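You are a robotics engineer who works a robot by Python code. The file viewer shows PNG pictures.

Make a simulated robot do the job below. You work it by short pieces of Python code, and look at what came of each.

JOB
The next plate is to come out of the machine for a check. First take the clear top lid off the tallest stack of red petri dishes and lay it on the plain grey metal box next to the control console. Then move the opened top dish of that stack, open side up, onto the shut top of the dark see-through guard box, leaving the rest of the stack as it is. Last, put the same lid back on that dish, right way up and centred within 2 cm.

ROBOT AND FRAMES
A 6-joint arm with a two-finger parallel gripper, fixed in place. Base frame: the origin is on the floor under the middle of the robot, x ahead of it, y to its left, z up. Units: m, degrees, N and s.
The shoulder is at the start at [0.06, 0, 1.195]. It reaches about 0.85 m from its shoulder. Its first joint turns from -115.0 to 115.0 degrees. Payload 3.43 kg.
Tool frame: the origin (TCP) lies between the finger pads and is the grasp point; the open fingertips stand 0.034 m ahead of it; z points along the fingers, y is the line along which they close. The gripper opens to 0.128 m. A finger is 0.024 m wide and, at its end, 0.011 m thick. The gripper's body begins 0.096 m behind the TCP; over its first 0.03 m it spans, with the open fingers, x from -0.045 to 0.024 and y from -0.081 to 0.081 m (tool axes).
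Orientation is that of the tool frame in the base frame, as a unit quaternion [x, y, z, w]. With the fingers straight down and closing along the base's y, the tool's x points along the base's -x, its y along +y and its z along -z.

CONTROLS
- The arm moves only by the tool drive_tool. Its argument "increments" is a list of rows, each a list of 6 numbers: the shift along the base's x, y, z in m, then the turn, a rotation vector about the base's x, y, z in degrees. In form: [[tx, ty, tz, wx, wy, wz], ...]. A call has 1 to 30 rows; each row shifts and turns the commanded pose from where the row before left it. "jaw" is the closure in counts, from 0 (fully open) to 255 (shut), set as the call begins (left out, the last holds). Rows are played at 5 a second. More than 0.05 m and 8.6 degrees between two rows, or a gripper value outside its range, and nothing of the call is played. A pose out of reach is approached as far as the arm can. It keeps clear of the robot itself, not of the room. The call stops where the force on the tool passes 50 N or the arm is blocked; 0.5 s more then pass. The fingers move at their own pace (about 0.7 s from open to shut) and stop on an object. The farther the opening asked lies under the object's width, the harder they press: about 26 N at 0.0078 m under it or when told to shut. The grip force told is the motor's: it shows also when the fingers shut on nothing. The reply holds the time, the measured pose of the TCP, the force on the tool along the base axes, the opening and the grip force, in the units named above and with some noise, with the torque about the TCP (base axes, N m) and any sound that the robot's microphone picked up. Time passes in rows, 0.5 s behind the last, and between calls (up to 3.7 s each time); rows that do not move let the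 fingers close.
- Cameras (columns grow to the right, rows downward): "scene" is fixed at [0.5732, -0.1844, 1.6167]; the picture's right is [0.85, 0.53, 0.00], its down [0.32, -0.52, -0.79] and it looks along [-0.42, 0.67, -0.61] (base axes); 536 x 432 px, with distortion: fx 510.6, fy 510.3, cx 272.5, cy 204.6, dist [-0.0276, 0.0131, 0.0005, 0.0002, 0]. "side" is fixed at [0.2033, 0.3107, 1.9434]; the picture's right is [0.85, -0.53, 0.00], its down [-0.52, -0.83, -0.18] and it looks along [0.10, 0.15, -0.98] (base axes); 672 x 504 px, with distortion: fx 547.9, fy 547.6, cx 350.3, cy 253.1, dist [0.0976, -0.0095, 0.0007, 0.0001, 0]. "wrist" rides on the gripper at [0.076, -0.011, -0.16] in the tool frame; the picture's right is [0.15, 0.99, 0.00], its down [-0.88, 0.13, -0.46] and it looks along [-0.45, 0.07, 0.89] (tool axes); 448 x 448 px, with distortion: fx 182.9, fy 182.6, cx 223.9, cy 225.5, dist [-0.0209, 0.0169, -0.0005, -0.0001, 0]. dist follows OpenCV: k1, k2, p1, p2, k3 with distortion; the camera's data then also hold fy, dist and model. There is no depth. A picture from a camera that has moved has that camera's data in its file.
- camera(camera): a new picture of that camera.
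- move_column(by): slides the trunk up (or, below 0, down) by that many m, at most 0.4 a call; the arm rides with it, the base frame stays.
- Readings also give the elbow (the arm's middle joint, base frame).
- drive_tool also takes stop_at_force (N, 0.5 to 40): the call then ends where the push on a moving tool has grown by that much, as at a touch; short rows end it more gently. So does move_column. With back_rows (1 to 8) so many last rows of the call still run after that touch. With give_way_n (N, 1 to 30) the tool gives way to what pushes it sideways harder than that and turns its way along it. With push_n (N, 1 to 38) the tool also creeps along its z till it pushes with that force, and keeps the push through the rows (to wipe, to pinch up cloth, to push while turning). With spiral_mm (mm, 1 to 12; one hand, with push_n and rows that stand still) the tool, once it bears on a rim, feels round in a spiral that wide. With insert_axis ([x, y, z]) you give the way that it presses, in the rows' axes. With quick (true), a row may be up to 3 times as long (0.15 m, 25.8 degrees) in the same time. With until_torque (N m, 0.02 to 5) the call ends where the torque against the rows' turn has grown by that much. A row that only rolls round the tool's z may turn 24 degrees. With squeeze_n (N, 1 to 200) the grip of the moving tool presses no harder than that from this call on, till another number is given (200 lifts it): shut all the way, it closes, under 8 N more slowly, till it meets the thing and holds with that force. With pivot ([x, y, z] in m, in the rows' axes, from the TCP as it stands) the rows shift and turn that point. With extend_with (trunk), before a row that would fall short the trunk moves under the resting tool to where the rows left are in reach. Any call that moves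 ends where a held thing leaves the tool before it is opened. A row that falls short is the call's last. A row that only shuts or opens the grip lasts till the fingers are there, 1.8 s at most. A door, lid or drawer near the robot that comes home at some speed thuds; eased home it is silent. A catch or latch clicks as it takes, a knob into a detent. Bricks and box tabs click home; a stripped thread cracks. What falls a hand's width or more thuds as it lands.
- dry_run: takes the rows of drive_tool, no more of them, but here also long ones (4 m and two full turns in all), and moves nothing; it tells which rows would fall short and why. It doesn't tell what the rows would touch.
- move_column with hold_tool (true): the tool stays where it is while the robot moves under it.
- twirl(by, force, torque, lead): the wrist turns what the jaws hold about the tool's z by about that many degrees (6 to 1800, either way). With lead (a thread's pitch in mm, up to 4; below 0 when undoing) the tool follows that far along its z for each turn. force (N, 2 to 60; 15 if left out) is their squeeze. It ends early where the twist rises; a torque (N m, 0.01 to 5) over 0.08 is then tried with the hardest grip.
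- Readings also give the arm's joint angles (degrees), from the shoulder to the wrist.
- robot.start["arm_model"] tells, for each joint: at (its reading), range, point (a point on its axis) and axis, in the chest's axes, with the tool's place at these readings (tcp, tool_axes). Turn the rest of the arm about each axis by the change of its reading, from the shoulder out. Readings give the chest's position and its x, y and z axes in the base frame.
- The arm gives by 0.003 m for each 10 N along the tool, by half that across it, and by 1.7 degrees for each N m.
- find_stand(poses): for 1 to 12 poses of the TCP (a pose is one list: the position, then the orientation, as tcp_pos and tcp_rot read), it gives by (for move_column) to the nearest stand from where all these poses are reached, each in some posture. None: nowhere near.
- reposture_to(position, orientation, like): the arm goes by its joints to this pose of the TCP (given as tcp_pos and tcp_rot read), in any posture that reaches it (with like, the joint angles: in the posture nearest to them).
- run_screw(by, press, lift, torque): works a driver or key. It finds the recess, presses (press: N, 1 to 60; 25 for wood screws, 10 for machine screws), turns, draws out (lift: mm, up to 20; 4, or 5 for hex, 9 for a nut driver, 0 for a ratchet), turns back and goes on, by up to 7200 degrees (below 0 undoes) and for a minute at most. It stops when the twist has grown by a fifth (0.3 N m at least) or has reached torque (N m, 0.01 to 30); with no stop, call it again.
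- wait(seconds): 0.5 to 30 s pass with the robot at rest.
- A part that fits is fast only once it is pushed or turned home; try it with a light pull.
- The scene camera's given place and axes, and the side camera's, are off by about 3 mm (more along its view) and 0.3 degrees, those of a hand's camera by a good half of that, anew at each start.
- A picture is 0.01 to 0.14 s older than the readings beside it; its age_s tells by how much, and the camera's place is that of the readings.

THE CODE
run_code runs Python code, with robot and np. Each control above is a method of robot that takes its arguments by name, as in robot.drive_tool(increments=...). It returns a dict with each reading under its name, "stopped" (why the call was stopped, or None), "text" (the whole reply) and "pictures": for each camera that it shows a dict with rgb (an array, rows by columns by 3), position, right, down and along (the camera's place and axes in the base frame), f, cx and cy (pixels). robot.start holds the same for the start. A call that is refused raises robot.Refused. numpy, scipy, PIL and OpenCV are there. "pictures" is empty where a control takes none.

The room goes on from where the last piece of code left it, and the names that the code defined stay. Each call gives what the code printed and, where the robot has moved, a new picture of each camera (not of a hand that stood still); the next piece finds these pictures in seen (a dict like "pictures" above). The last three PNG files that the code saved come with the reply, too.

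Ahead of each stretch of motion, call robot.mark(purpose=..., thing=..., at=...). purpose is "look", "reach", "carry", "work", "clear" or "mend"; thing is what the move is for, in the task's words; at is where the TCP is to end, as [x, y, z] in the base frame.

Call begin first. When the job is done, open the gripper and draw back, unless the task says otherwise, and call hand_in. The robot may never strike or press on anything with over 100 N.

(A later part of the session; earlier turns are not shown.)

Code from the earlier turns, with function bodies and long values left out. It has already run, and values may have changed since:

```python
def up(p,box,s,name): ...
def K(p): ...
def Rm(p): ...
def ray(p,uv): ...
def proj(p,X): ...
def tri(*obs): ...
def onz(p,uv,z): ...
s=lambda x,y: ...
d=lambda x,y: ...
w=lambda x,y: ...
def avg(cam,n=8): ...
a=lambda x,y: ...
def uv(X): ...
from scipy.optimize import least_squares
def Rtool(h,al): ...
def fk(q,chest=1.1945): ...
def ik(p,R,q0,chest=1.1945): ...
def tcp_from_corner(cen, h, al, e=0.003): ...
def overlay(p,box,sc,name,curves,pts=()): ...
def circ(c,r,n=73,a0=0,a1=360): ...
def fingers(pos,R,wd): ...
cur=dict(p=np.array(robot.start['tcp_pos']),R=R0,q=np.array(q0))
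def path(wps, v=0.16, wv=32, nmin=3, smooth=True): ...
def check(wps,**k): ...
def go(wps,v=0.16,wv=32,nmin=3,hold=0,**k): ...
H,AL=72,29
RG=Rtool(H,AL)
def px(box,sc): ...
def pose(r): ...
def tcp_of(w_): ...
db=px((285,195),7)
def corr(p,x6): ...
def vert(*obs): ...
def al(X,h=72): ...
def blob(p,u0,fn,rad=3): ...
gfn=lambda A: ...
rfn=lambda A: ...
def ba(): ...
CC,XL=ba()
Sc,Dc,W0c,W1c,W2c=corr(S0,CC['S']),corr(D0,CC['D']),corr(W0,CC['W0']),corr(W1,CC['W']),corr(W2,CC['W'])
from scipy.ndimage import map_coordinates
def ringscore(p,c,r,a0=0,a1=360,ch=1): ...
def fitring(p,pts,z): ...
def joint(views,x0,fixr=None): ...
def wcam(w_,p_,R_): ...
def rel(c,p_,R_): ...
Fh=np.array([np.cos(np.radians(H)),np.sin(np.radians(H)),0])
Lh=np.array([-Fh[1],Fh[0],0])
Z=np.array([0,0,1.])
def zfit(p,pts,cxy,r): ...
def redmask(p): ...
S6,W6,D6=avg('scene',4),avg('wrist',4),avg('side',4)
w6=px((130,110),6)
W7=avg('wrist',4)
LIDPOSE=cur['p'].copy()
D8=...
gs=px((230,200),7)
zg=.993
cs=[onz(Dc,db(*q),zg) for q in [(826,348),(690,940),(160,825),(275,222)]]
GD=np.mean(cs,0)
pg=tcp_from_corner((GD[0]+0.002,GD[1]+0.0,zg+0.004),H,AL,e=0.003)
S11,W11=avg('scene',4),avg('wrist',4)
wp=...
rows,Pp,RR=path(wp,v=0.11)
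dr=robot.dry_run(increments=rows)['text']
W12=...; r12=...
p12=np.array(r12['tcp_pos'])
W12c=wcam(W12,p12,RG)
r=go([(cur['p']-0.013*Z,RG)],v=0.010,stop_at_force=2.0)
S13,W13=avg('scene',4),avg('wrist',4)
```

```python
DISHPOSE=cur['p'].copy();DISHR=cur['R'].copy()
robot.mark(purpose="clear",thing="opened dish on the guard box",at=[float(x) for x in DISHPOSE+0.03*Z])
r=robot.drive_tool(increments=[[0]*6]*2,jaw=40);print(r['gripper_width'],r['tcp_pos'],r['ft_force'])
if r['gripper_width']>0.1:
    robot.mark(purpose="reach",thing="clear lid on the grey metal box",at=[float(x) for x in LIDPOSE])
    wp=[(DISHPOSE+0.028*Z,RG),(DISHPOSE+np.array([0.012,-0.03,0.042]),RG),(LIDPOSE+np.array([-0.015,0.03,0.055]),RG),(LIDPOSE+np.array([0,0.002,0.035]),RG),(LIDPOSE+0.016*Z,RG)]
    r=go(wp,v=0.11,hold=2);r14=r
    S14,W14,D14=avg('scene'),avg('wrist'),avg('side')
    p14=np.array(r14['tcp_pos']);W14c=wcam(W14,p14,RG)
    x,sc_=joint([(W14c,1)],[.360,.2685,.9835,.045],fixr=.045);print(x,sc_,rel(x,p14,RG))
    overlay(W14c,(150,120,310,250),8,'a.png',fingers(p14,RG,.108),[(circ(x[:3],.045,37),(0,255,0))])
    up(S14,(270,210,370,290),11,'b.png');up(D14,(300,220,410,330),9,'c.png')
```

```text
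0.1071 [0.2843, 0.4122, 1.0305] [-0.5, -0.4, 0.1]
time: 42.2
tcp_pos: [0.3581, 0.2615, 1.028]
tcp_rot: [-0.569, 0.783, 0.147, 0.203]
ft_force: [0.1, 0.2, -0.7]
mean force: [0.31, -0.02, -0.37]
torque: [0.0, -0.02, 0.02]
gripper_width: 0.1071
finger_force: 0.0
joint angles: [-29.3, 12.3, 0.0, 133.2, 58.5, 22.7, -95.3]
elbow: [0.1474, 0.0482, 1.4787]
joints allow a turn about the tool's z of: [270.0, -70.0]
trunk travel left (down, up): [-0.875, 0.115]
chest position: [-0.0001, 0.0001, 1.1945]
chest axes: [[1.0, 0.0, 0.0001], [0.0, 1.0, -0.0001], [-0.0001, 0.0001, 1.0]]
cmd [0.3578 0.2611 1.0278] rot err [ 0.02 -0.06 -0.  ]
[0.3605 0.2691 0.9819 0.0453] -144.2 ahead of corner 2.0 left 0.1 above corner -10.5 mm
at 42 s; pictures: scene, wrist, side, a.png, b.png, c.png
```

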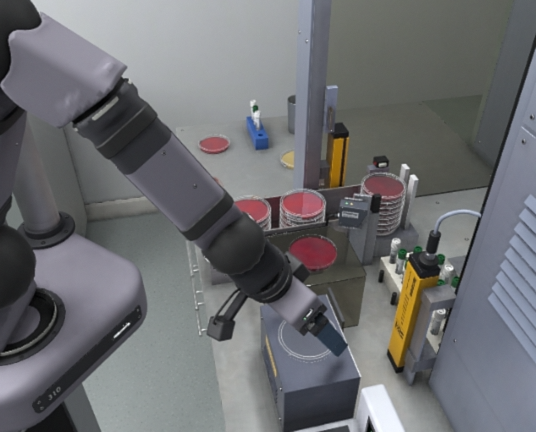

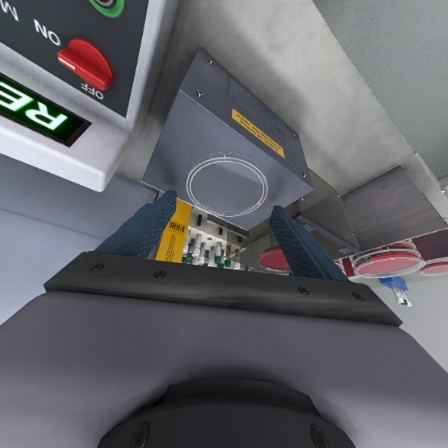

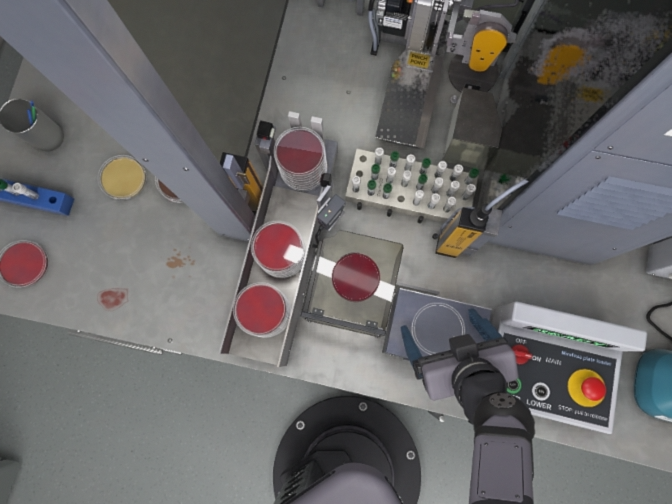

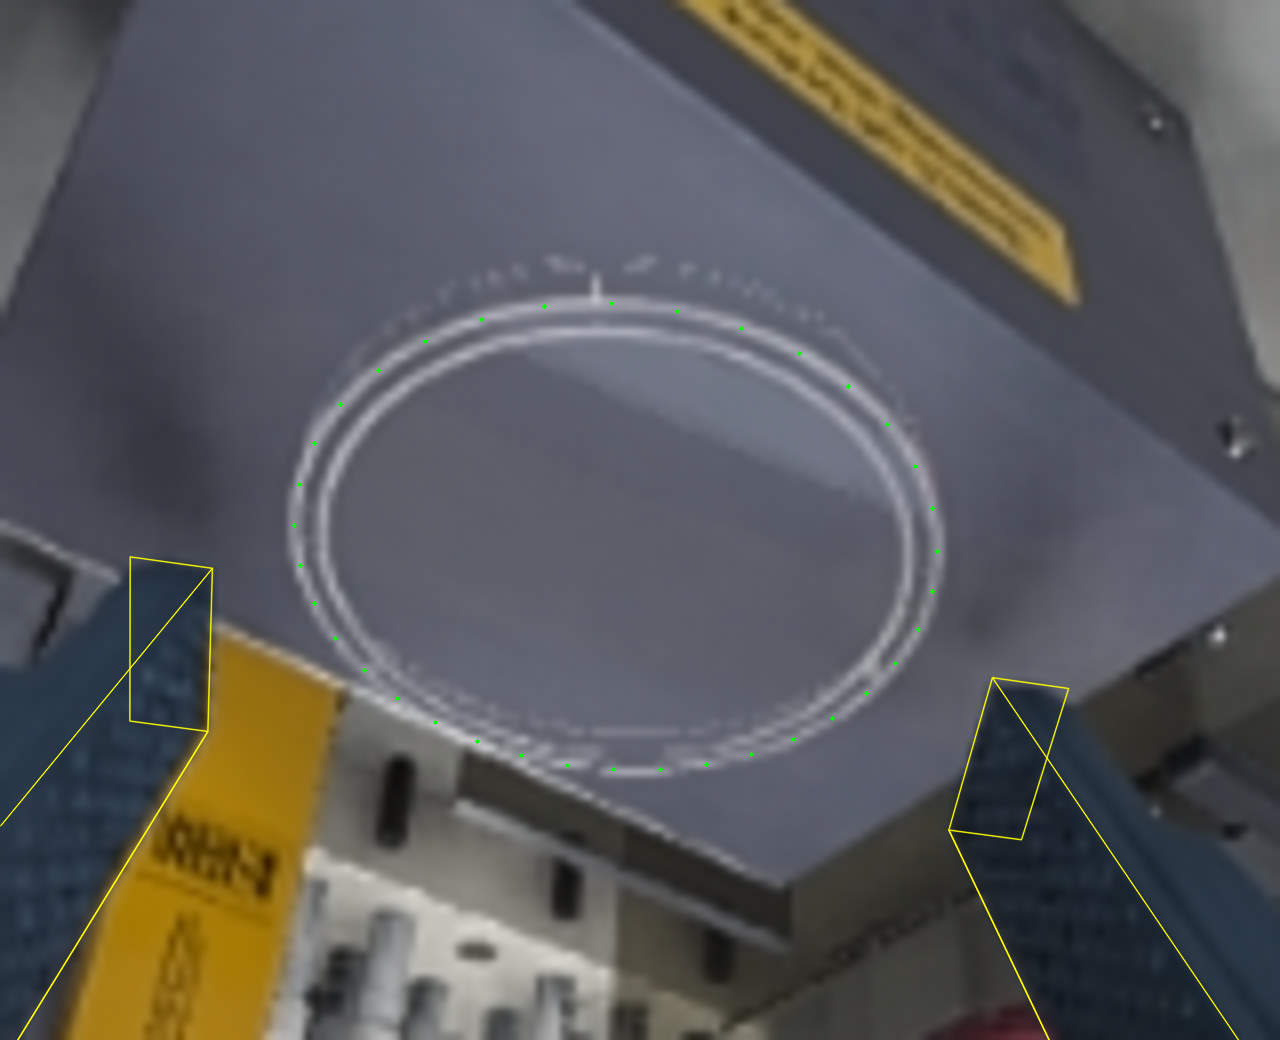

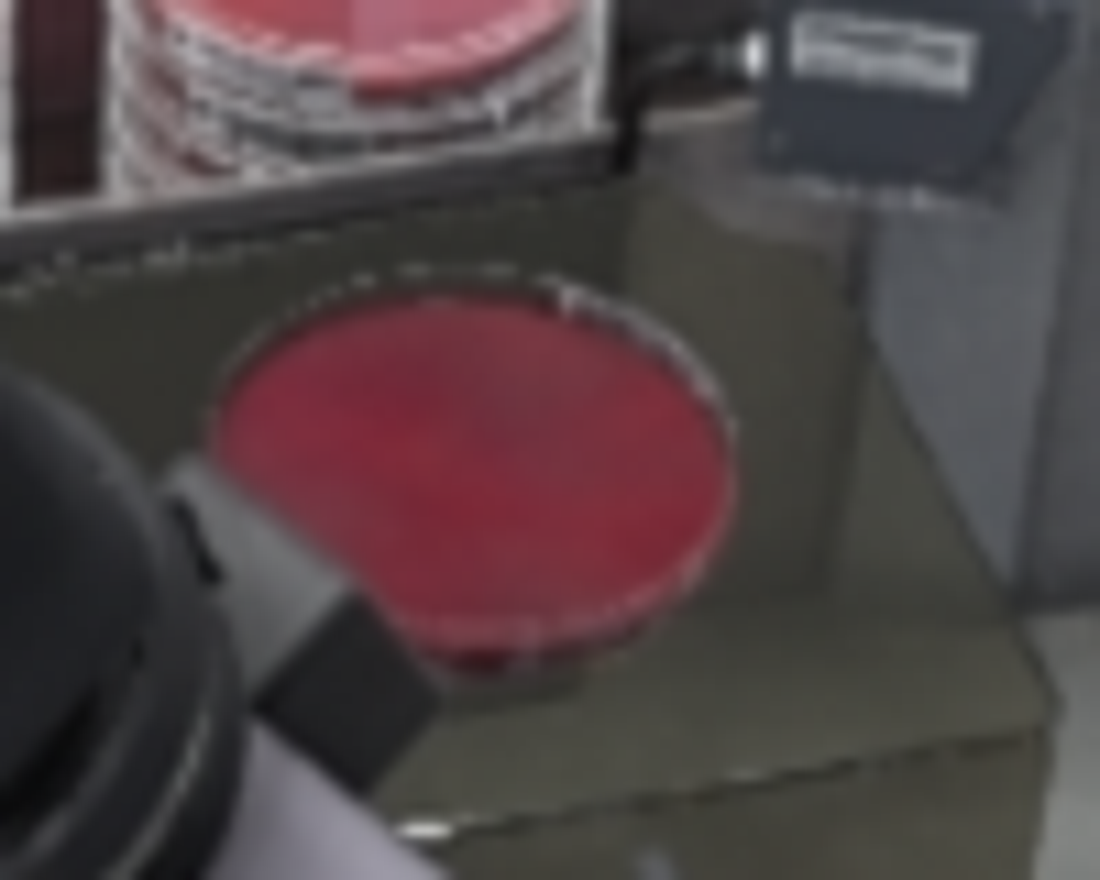

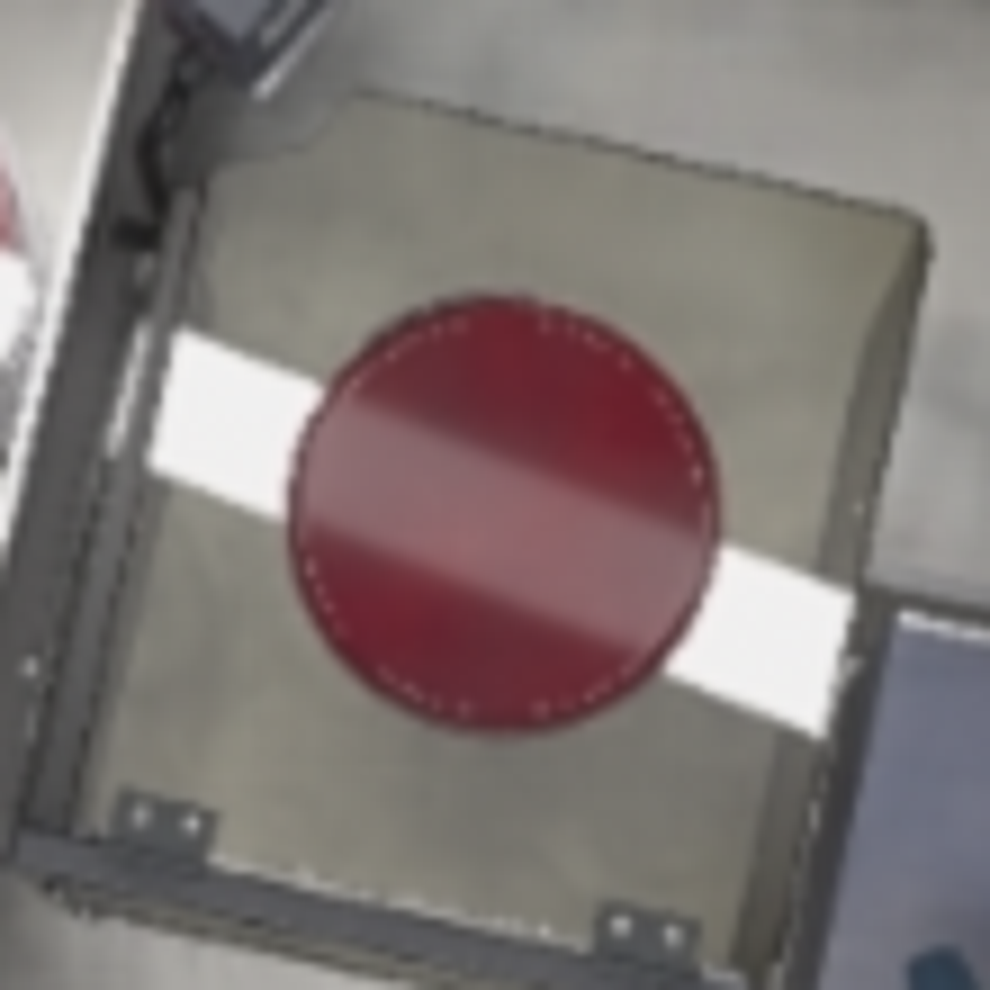

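```python
r=go([(cur['p']-0.016*Z,RG)],v=0.02,hold=2,stop_at_force=3);r15=r
W15=avg('wrist');p15=np.array(r15['tcp_pos']);W15c=wcam(W15,p15,RG)
x,sc_=joint([(W15c,1)],[.360,.2685,.9835,.045],fixr=.045);print(x,sc_,rel(x,p15,RG))
W7c=wcam(W7,p15,RG);x,sc_=joint([(W7c,1)],[.360,.2685,.9835,.045],fixr=.045);print('before',x,sc_,rel(x,p15,RG))
up(W15,(150,120,310,250),8,'a.png')
```

```text
time: 44.0
tcp_pos: [0.3576, 0.2614, 1.0111]
tcp_rot: [-0.569, 0.783, 0.147, 0.203]
ft_force: [-0.1, -0.6, 0.2]
mean force: [0.17, 0.22, 0.03]
torque: [0.0, 0.01, 0.01]
gripper_width: 0.1071
finger_force: 0.0
joint angles: [-29.3, 15.1, 0.0, 133.9, 66.2, 21.1, -103.7]
elbow: [0.1558, 0.055, 1.4726]
joints allow a turn about the tool's z of: [270.0, -70.0]
trunk travel left (down, up): [-0.875, 0.115]
chest position: [0.0, -0.0, 1.1945]
chest axes: [[1.0, 0.0, 0.0], [0.0, 1.0, 0.0], [0.0, 0.0, 1.0]]
cmd [0.3578 0.2611 1.0118] rot err [ 0.02 -0.06 -0.  ]
[0.3605 0.2696 0.9817 0.0458] -135.9 ahead of corner 2.7 left -0.2 above corner 6.2 mm
before [0.3598 0.2692 0.9827 0.0456] -139.1 ahead of corner 2.1 left 0.3 above corner 7.2 mm
at 44 s; pictures: scene, wrist, side, a.png
```

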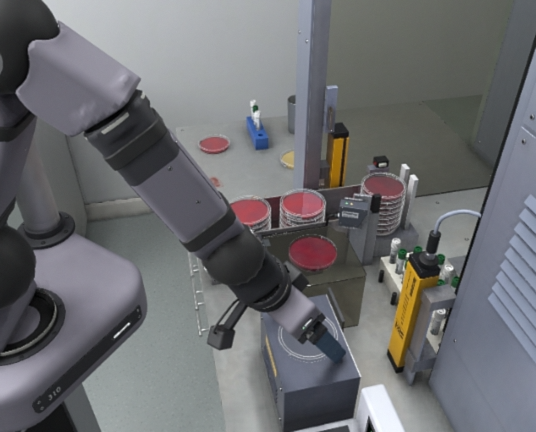

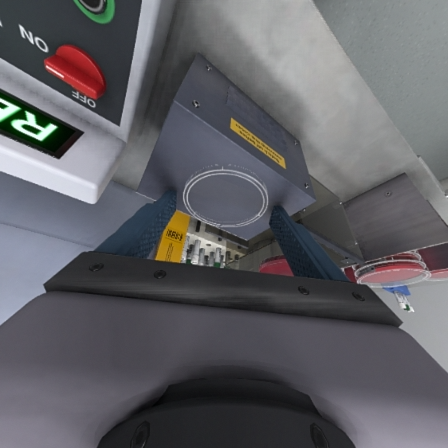

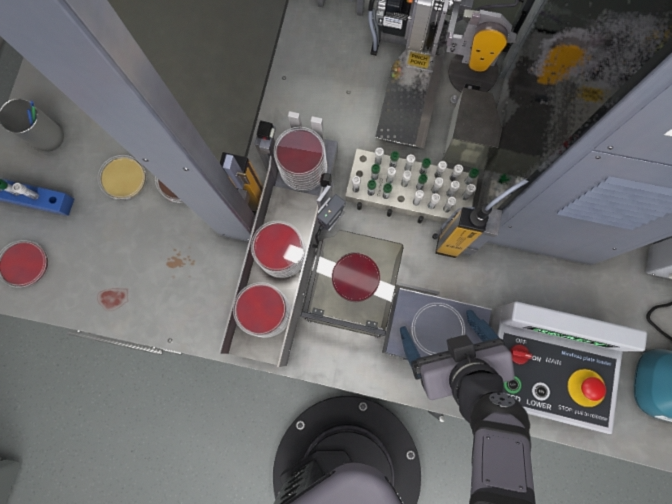

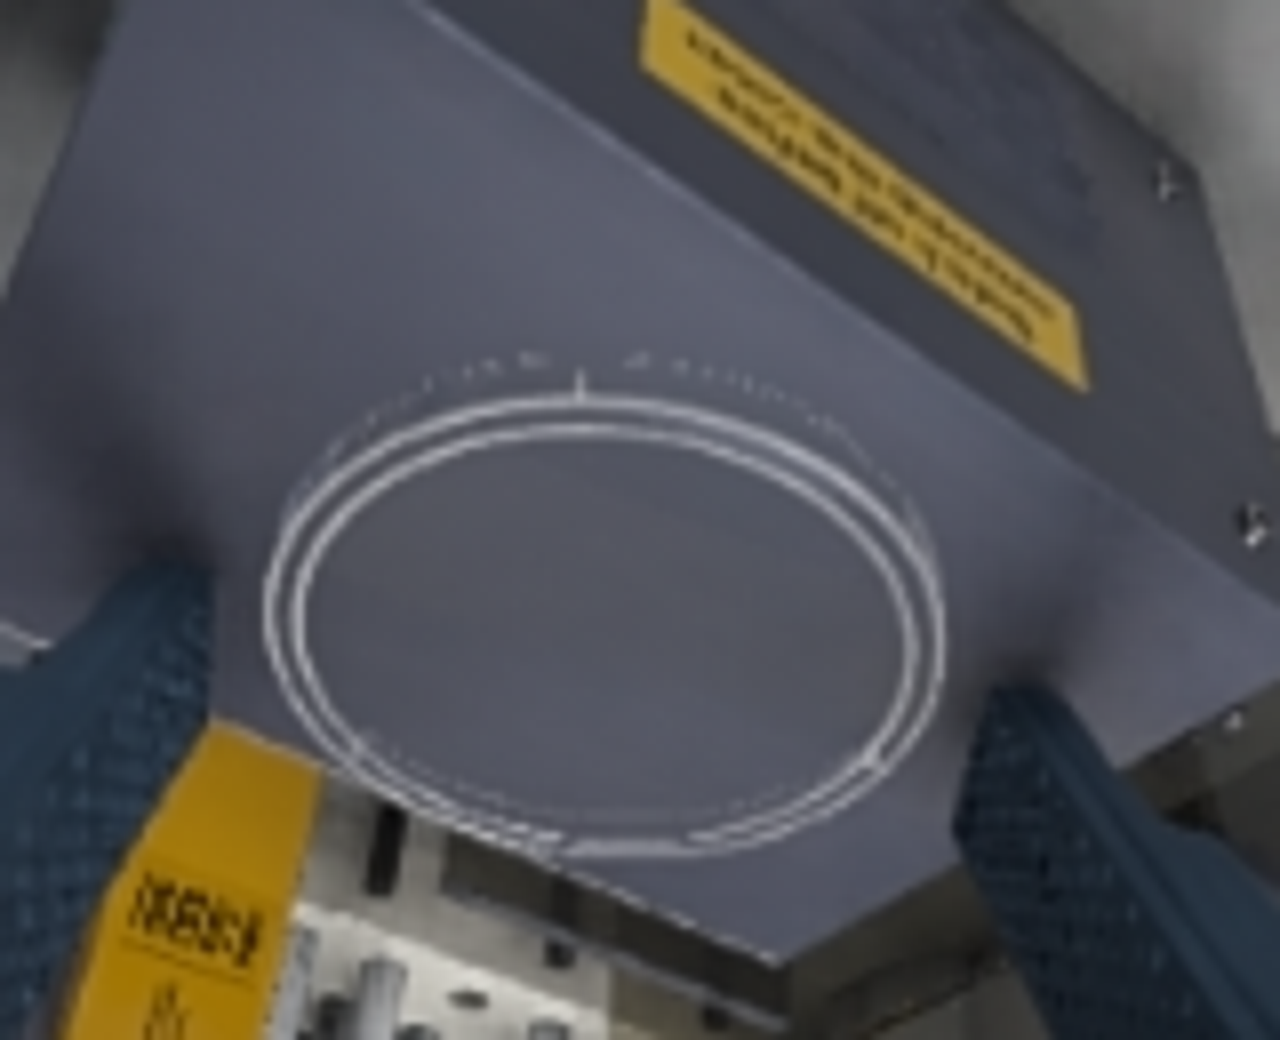

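```python
W13c=wcam(W13,DISHPOSE,RG)
rim13=[w6(*q) for q in [(570,385),(480,393),(420,420),(680,400),(760,447),(760,640),(700,682),(640,700),(560,703),(470,683)]]
for z in (1.002,1.003,1.004): x,s_=fitring(W13c,rim13,z);print(z,x,s_,rel([x[0],x[1],z],DISHPOSE,RG))
D14c=corr(D14,CC['D']);print('side',onz(D14c,px((300,220),9)(504,514),1.0))
r=robot.drive_tool(increments=[[0]*6]*7,jaw=255,squeeze_n=6);print(r['text'])
if abs(r['gripper_width']-.0904)<.002:
    hv=np.array([DISHPOSE[0],DISHPOSE[1],1.052])
    robot.mark(purpose="carry",thing="clear lid back onto the dish",at=[float(DISHPOSE[0]),float(DISHPOSE[1]),1.034])
    wp=[(cur['p']+0.03*Z,RG),(cur['p']+np.array([-0.012,0.025,0.058]),RG),(hv+np.array([0.012,-0.025,0.018]),RG),(hv+0.010*Z,RG),(hv,RG)]
    r=go(wp,v=0.10,hold=3);r16=r
    S16,W16,D16=avg('scene'),avg('wrist'),avg('side')
    up(W16,(165,140,285,245),11,'a.png');up(S16,(270,205,370,285),11,'b.png');up(D16,(310,235,405,320),11,'c.png')
```

```text
1.002 [0.28774715 0.42179057 0.04286102] 0.0009548734367356787 ahead of corner 4.2 left -0.3 above corner 7.0 mm
1.003 [0.28746207 0.42065468 0.04253253] 0.000947555401127513 ahead of corner 3.0 left -0.4 above corner 8.0 mm
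1.004 [0.28717699 0.41951878 0.04220405] 0.0009402373655193382 ahead of corner 1.9 left -0.5 above corner 9.0 mm
side [0.2858 0.4207 1.    ]
time: 46.8
tcp_pos: [0.3577, 0.2614, 1.0112]
tcp_rot: [-0.569, 0.783, 0.147, 0.203]
ft_force: [-0.2, 0.0, 0.4]
mean force: [0.03, 0.15, 0.04]
torque: [-0.02, 0.05, 0.01]
gripper_width: 0.0903
finger_force: 7.2
joint angles: [-29.3, 15.1, 0.0, 133.9, 66.2, 21.1, -103.6]
elbow: [0.1558, 0.055, 1.4726]
joints allow a turn about the tool's z of: [270.0, -70.0]
trunk travel left (down, up): [-0.875, 0.115]
chest position: [0.0, -0.0, 1.1945]
chest axes: [[1.0, 0.0, 0.0], [0.0, 1.0, 0.0], [0.0, 0.0, 1.0]]
time: 50.3
tcp_pos: [0.2837, 0.4111, 1.0525]
tcp_rot: [-0.568, 0.783, 0.149, 0.203]
ft_force: [0.8, -0.2, 0.3]
mean force: [0.05, 0.31, 0.3]
torque: [-0.02, -0.02, 0.0]
gripper_width: 0.0903
finger_force: 8.0
joint angles: [-57.6, 16.4, 0.0, 120.8, 26.8, 16.1, -38.3]
elbow: [0.1233, 0.0975, 1.4684]
joints allow a turn about the tool's z of: [210.0, -130.0]
trunk travel left (down, up): [-0.875, 0.115]
chest position: [0.0, -0.0, 1.1945]
chest axes: [[1.0, 0.0, 0.0], [0.0, 1.0, 0.0], [0.0, 0.0, 1.0]]
cmd [0.2843 0.4122 1.052 ] rot err [ 0.22  0.09 -0.04]
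at 50 s; pictures: scene, wrist, side, a.png, b.png, c.png
```

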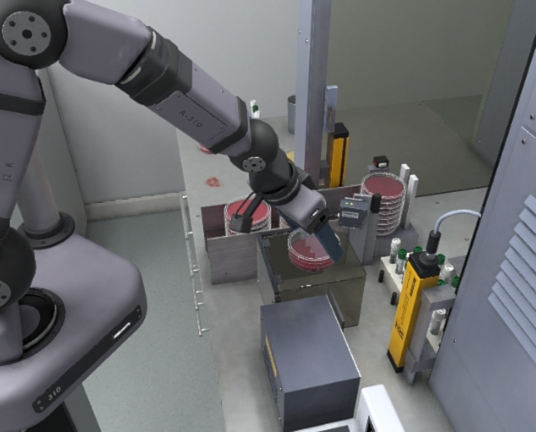

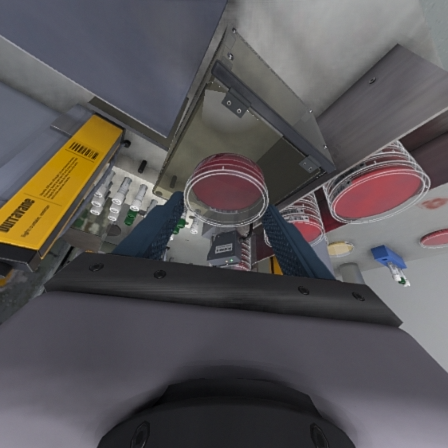

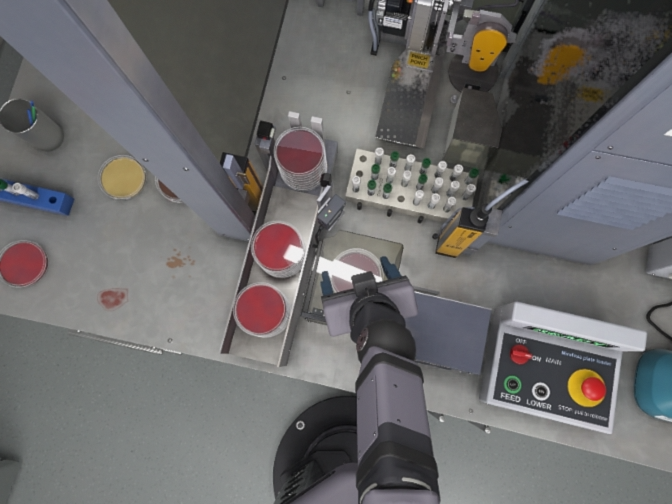

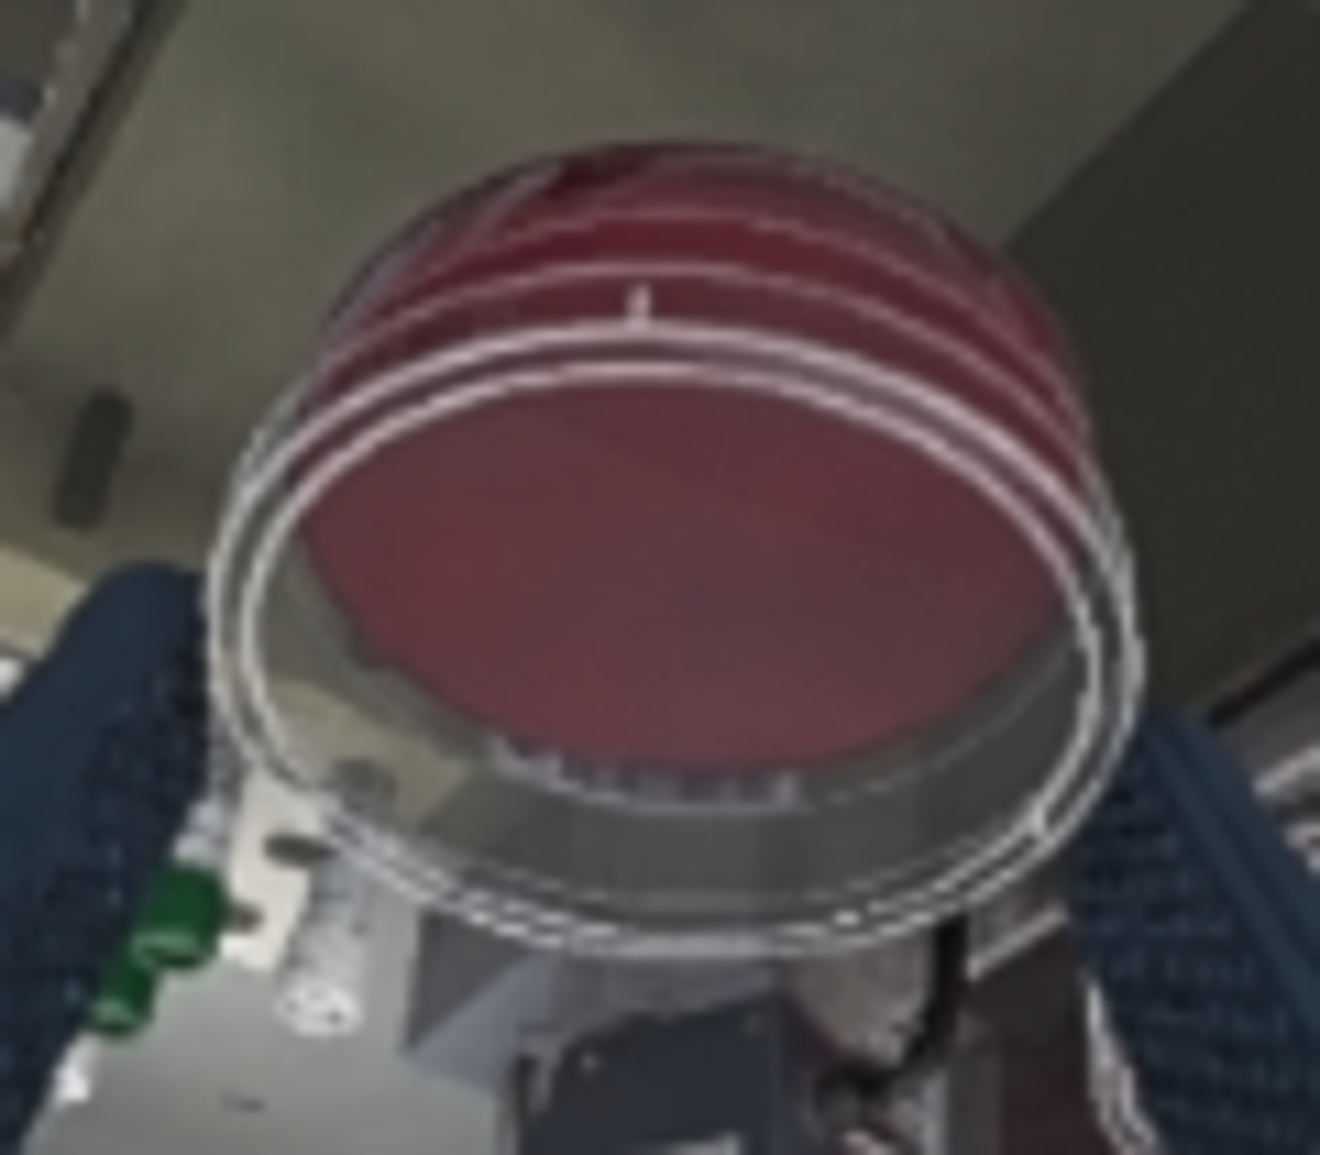

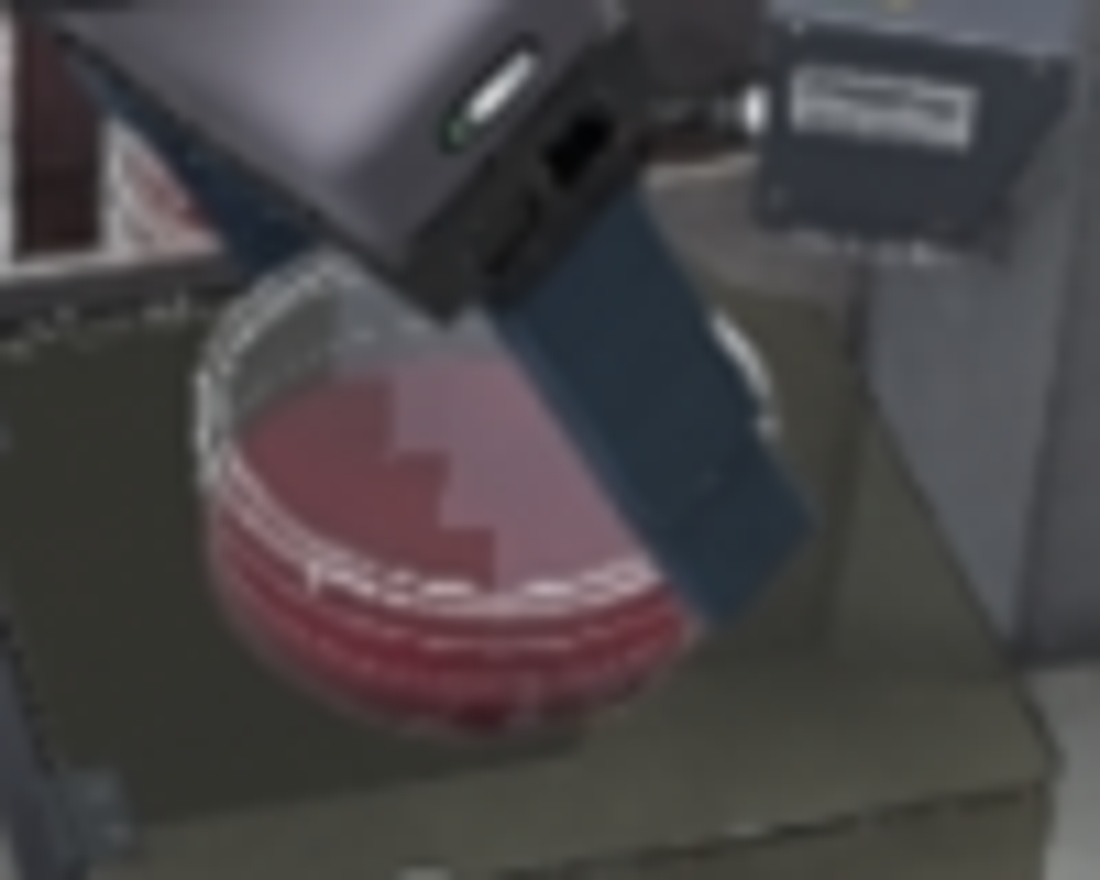

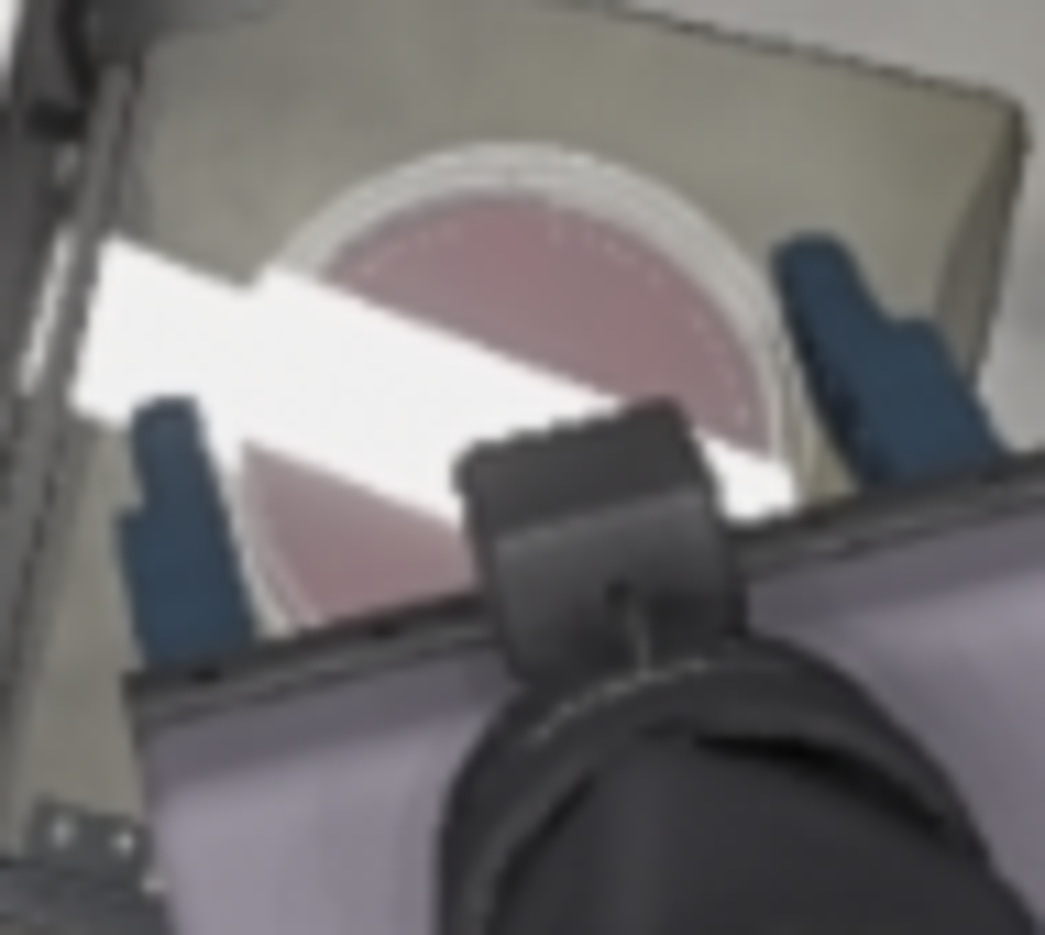

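```python
p16=np.array(r16['tcp_pos']);W16c=wcam(W16,p16,RG);w16=px((165,140),11)
x,sc_=joint([(W16c,1)],[.286,.419,1.024,.045],fixr=.045);print('lid',x,rel(x,p16,RG));L16=x[:3]
rim16=[w16(*q) for q in [(680,211),(560,220),(480,242),(800,228),(900,268),(1030,695),(930,765),(850,794),(720,808),(620,802),(520,778)]]
for z in (1.002,1.003,1.004,1.005): x,s_=fitring(W16c,rim16,z);print(z,x.round(4),round(s_,4),rel([x[0],x[1],z],p16,RG))
# side camera: lid's outer edge against the dish's outline
D16c=corr(D16,CC['D']);d16=px((310,235),11)
def edge(p,c,r0,r1,angs,fn):
    out=[]
    for a_ in angs:
        rs=np.linspace(r0,r1,60);X=np.array(c)+rs[:,None]*np.array([np.cos(np.radians(a_)),np.sin(np.radians(a_)),0]);q=proj(p,X)
        v=map_coordinates(fn(p['f32']),[q[:,1],q[:,0]],order=3);g=np.gradient(v);out.append(X[np.argmin(g)])
    return np.array(out)
def cfit(X,r=None):
    s_=least_squares(lambda x:np.hypot(X[:,0]-x[0],X[:,1]-x[1])-(r or x[2]),[*X[:,:2].mean(0),.044],loss='soft_l1',f_scale=3e-4);return s_.x.round(4),np.std(s_.fun).round(4)
E=edge(D14c,(.286,.4207,.998),.036,.049,range(0,360,8),lambda A:A[...,0]-A[...,1]);print('dish side',cfit(E))
E=edge(D14c,(.286,.4207,.998),.036,.049,range(0,360,8),lambda A:-A[...,1]);print('dish side dark',cfit(E))
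E=edge(D16c,(.286,.419,L16[2]),.042,.051,range(-5,115,5),lambda A:A[...,2]);print('lid side',cfit(E),cfit(E,.0455),cfit(E,.0452))
D8c=corr(D8,CC['D']);E=edge(D8c,(.360,.269,.982),.043,.051,range(0,360,8),lambda A:A[...,0]);print('lid on box',cfit(E))
overlay(D16c,(310,235,405,320),11,'a.png',[],[(circ(L16,.045,37),(0,255,0))])
```

```text
lid [0.2862 0.4196 1.0228 0.0455] ahead of corner 2.9 left 0.2 above corner 5.9 mm
1.002 [0.2859 0.421  0.0427] 0.0003 ahead of corner 4.1 left 1.0 above corner -14.9 mm
1.003 [0.2857 0.42   0.0425] 0.0003 ahead of corner 3.1 left 0.9 above corner -13.9 mm
1.004 [0.2854 0.4191 0.0422] 0.0003 ahead of corner 2.1 left 0.8 above corner -12.9 mm
1.005 [0.2852 0.4181 0.0419] 0.0003 ahead of corner 1.1 left 0.7 above corner -11.9 mm
dish side (array([0.2858, 0.421 , 0.0415]), np.float64(0.0002))
dish side dark (array([0.2857, 0.4211, 0.042 ]), np.float64(0.0005))
lid side (array([0.2863, 0.4208, 0.0461]), np.float64(0.0006)) (array([0.2867, 0.4214, 0.044 ]), np.float64(0.0006)) (array([0.2869, 0.4217, 0.044 ]), np.float64(0.0006))
lid on box (array([0.3585, 0.2706, 0.0461]), np.float64(0.0013))
at 50 s; pictures: a.png
```

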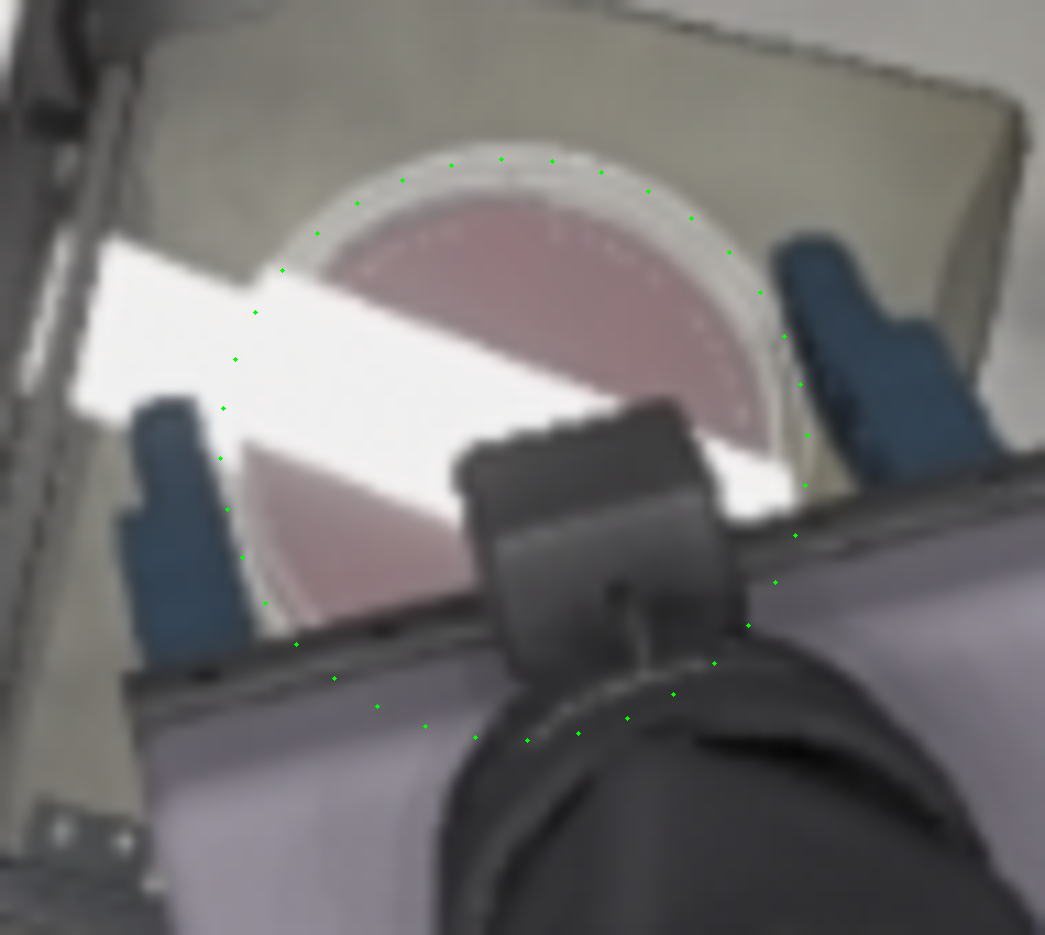

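```python
r=go([(cur['p']-0.0105*Z+0.0006*Lh-0.0002*Fh,RG)],v=0.015,stop_at_force=2.0,hold=1);r17=r
S17,W17,D17=avg('scene'),avg('wrist'),avg('side')
p17=np.array(r17['tcp_pos']);W17c=wcam(W17,p17,RG)
x,sc_=joint([(W17c,1)],[.286,.4196,1.012,.045],fixr=.045);print('lid',x,rel(x,p17,RG));L17=x[:3]
D17c=corr(D17,CC['D']);E=edge(D17c,(.286,.420,L17[2]),.042,.051,range(-5,115,5),lambda A:A[...,2]);print('lid side',cfit(E),cfit(E,.0461))
up(W17,(165,140,285,245),11,'a.png');up(S17,(270,205,370,285),11,'b.png');up(D17,(310,235,405,320),11,'c.png')
```

```text
time: 51.7
tcp_pos: [0.2826, 0.4116, 1.0421]
tcp_rot: [-0.568, 0.783, 0.149, 0.203]
ft_force: [0.0, 0.1, -0.1]
torque: [-0.01, -0.03, 0.04]
gripper_width: 0.0903
finger_force: 7.3
joint angles: [-57.8, 17.8, 0.0, 121.4, 30.0, 14.3, -41.5]
elbow: [0.1241, 0.1095, 1.4669]
joints allow a turn about the tool's z of: [210.0, -130.0]
trunk travel left (down, up): [-0.875, 0.115]
chest position: [0.0, -0.0, 1.1945]
chest axes: [[1.0, 0.0, 0.0], [0.0, 1.0, 0.0], [0.0, 0.0, 1.0]]
cmd [0.2837 0.4122 1.0415] rot err [ 0.22  0.09 -0.04]
lid [0.2851 0.4201 1.0124 0.0451] ahead of corner 2.9 left 0.2 above corner 5.9 mm
lid side (array([0.285 , 0.4207, 0.0462]), np.float64(0.0002)) (array([0.285 , 0.4208, 0.044 ]), np.float64(0.0002))
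at 52 s; pictures: scene, wrist, side, a.png, b.png, c.png
```

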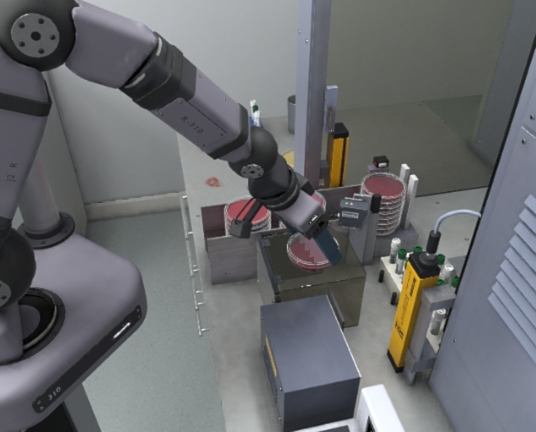

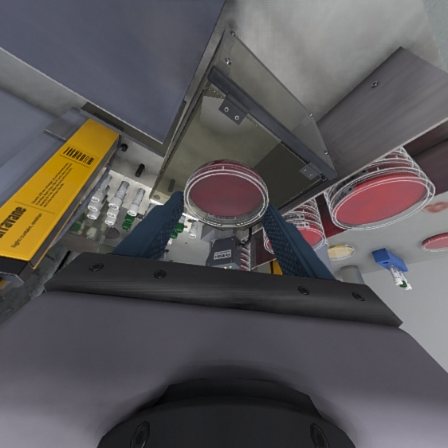

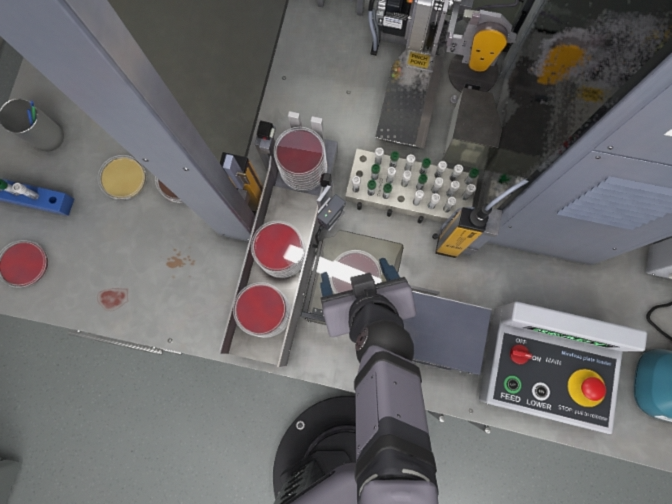

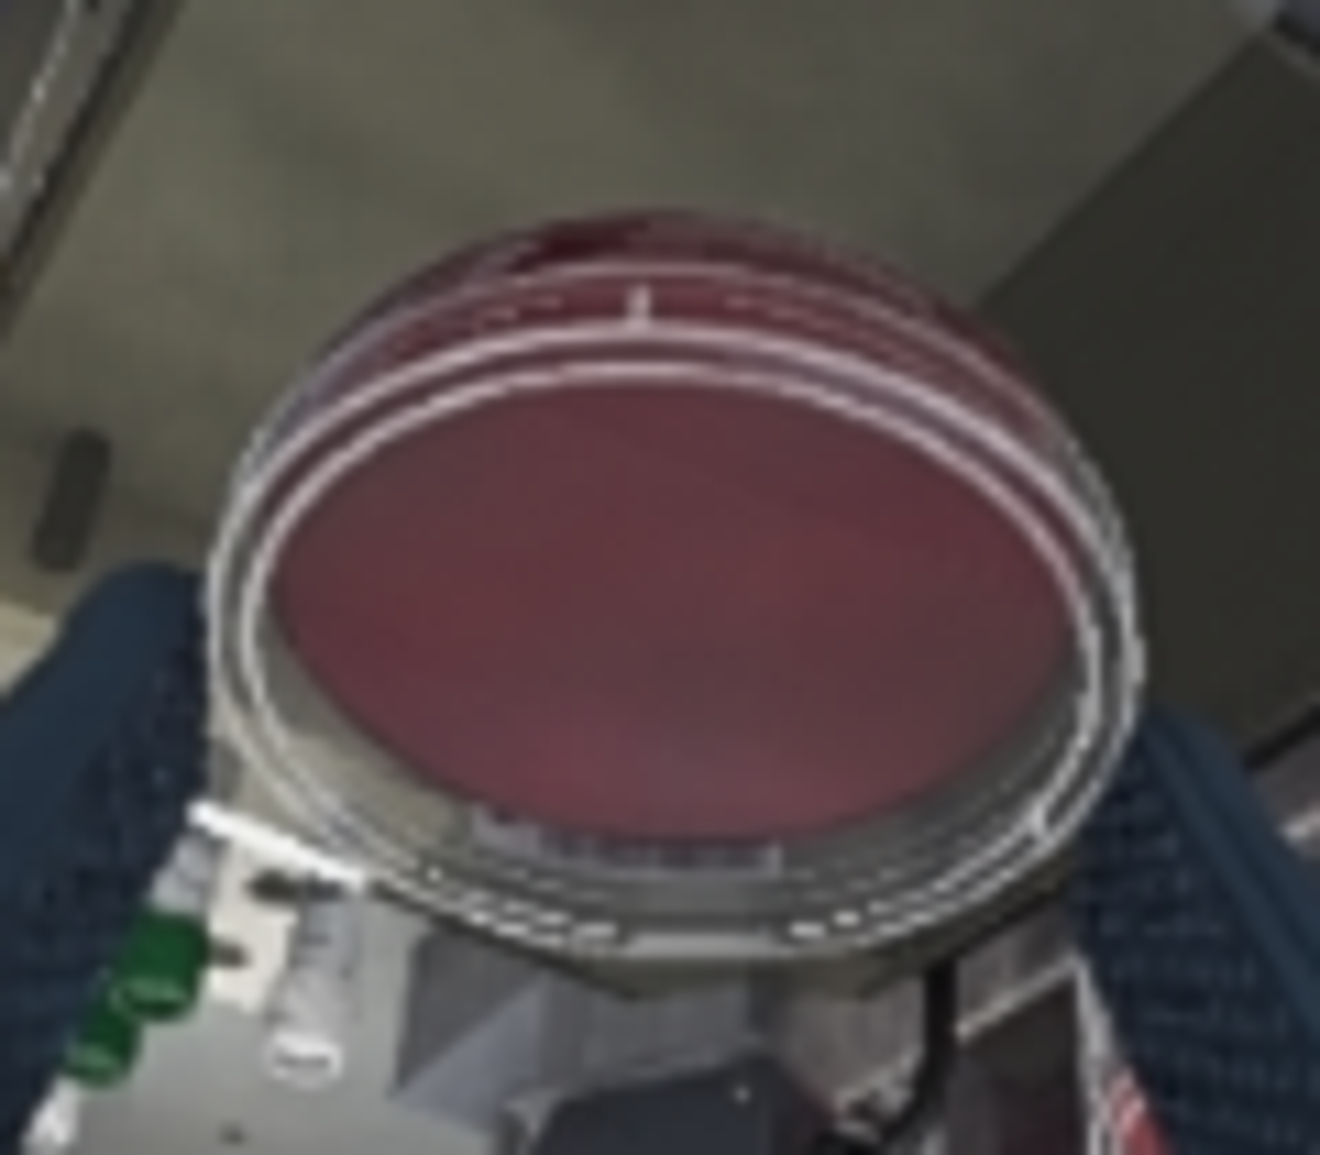

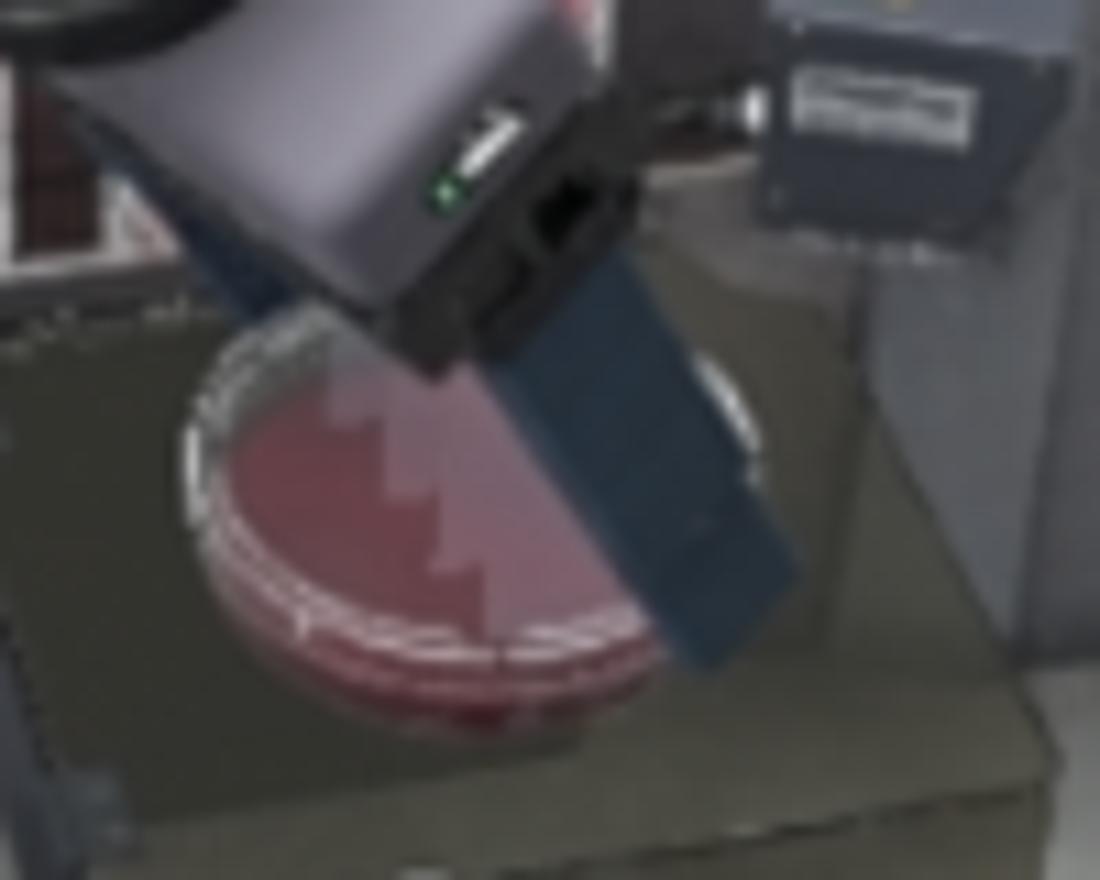

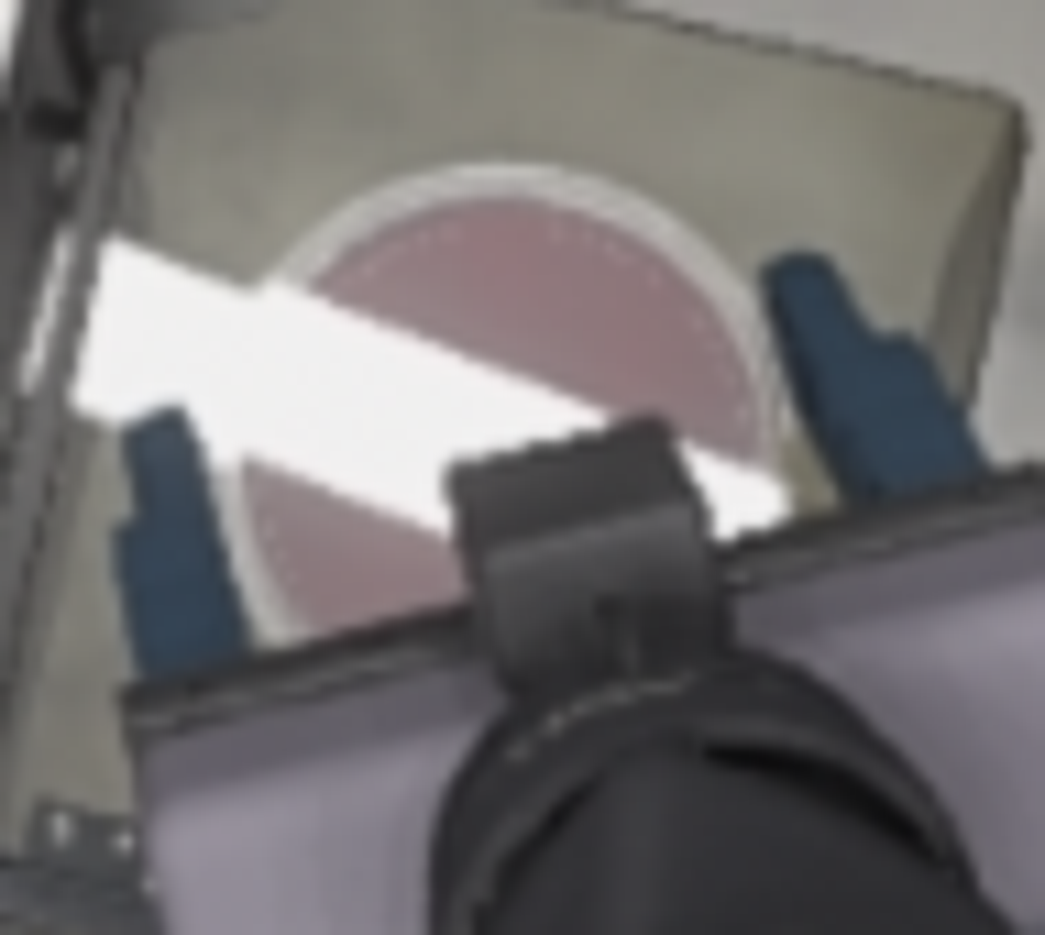

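```python
r=go([(cur['p']-0.002*Z-0.0005*Lh,RG),(cur['p']-0.011*Z-0.0007*Lh,RG)],v=0.009,stop_at_force=2.5);r18=r
S18,W18=avg('scene'),avg('wrist')
p18=np.array(r18['tcp_pos']);W18c=wcam(W18,p18,RG)
x,sc_=joint([(W18c,1)],[.286,.4196,p18[2]-.0297,.045],fixr=.045);print('lid',x,rel(x,p18,RG))
up(W18,(165,140,285,245),11,'a.png');up(S18,(270,205,370,285),11,'b.png')
```

```text
time: 53.6
tcp_pos: [0.2835, 0.4115, 1.0352]
tcp_rot: [-0.568, 0.783, 0.15, 0.204]
ft_force: [0.1, 0.0, -0.3]
torque: [0.0, -0.02, 0.03]
gripper_width: 0.0903
finger_force: 8.1
joint angles: [-57.7, 18.7, 0.0, 121.5, 32.4, 13.4, -44.1]
elbow: [0.1298, 0.1108, 1.4654]
joints allow a turn about the tool's z of: [220.0, -130.0]
trunk travel left (down, up): [-0.875, 0.115]
chest position: [-0.0001, -0.0001, 1.1945]
chest axes: [[1.0, 0.0, 0.0001], [0.0, 1.0, 0.0001], [-0.0001, -0.0001, 1.0]]
stopped in row 7: the force on the tool changed by as much as was asked; the commanded pose now lies on the row's line, as far along as the tool got
cmd [0.2835 0.4115 1.0352] rot err [ 0.  0. -0.]
lid [0.2861 0.4205 1.0051 0.0447] ahead of corner 3.4 left 0.3 above corner 5.5 mm
at 54 s; pictures: scene, wrist, side, a.png, b.png
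```

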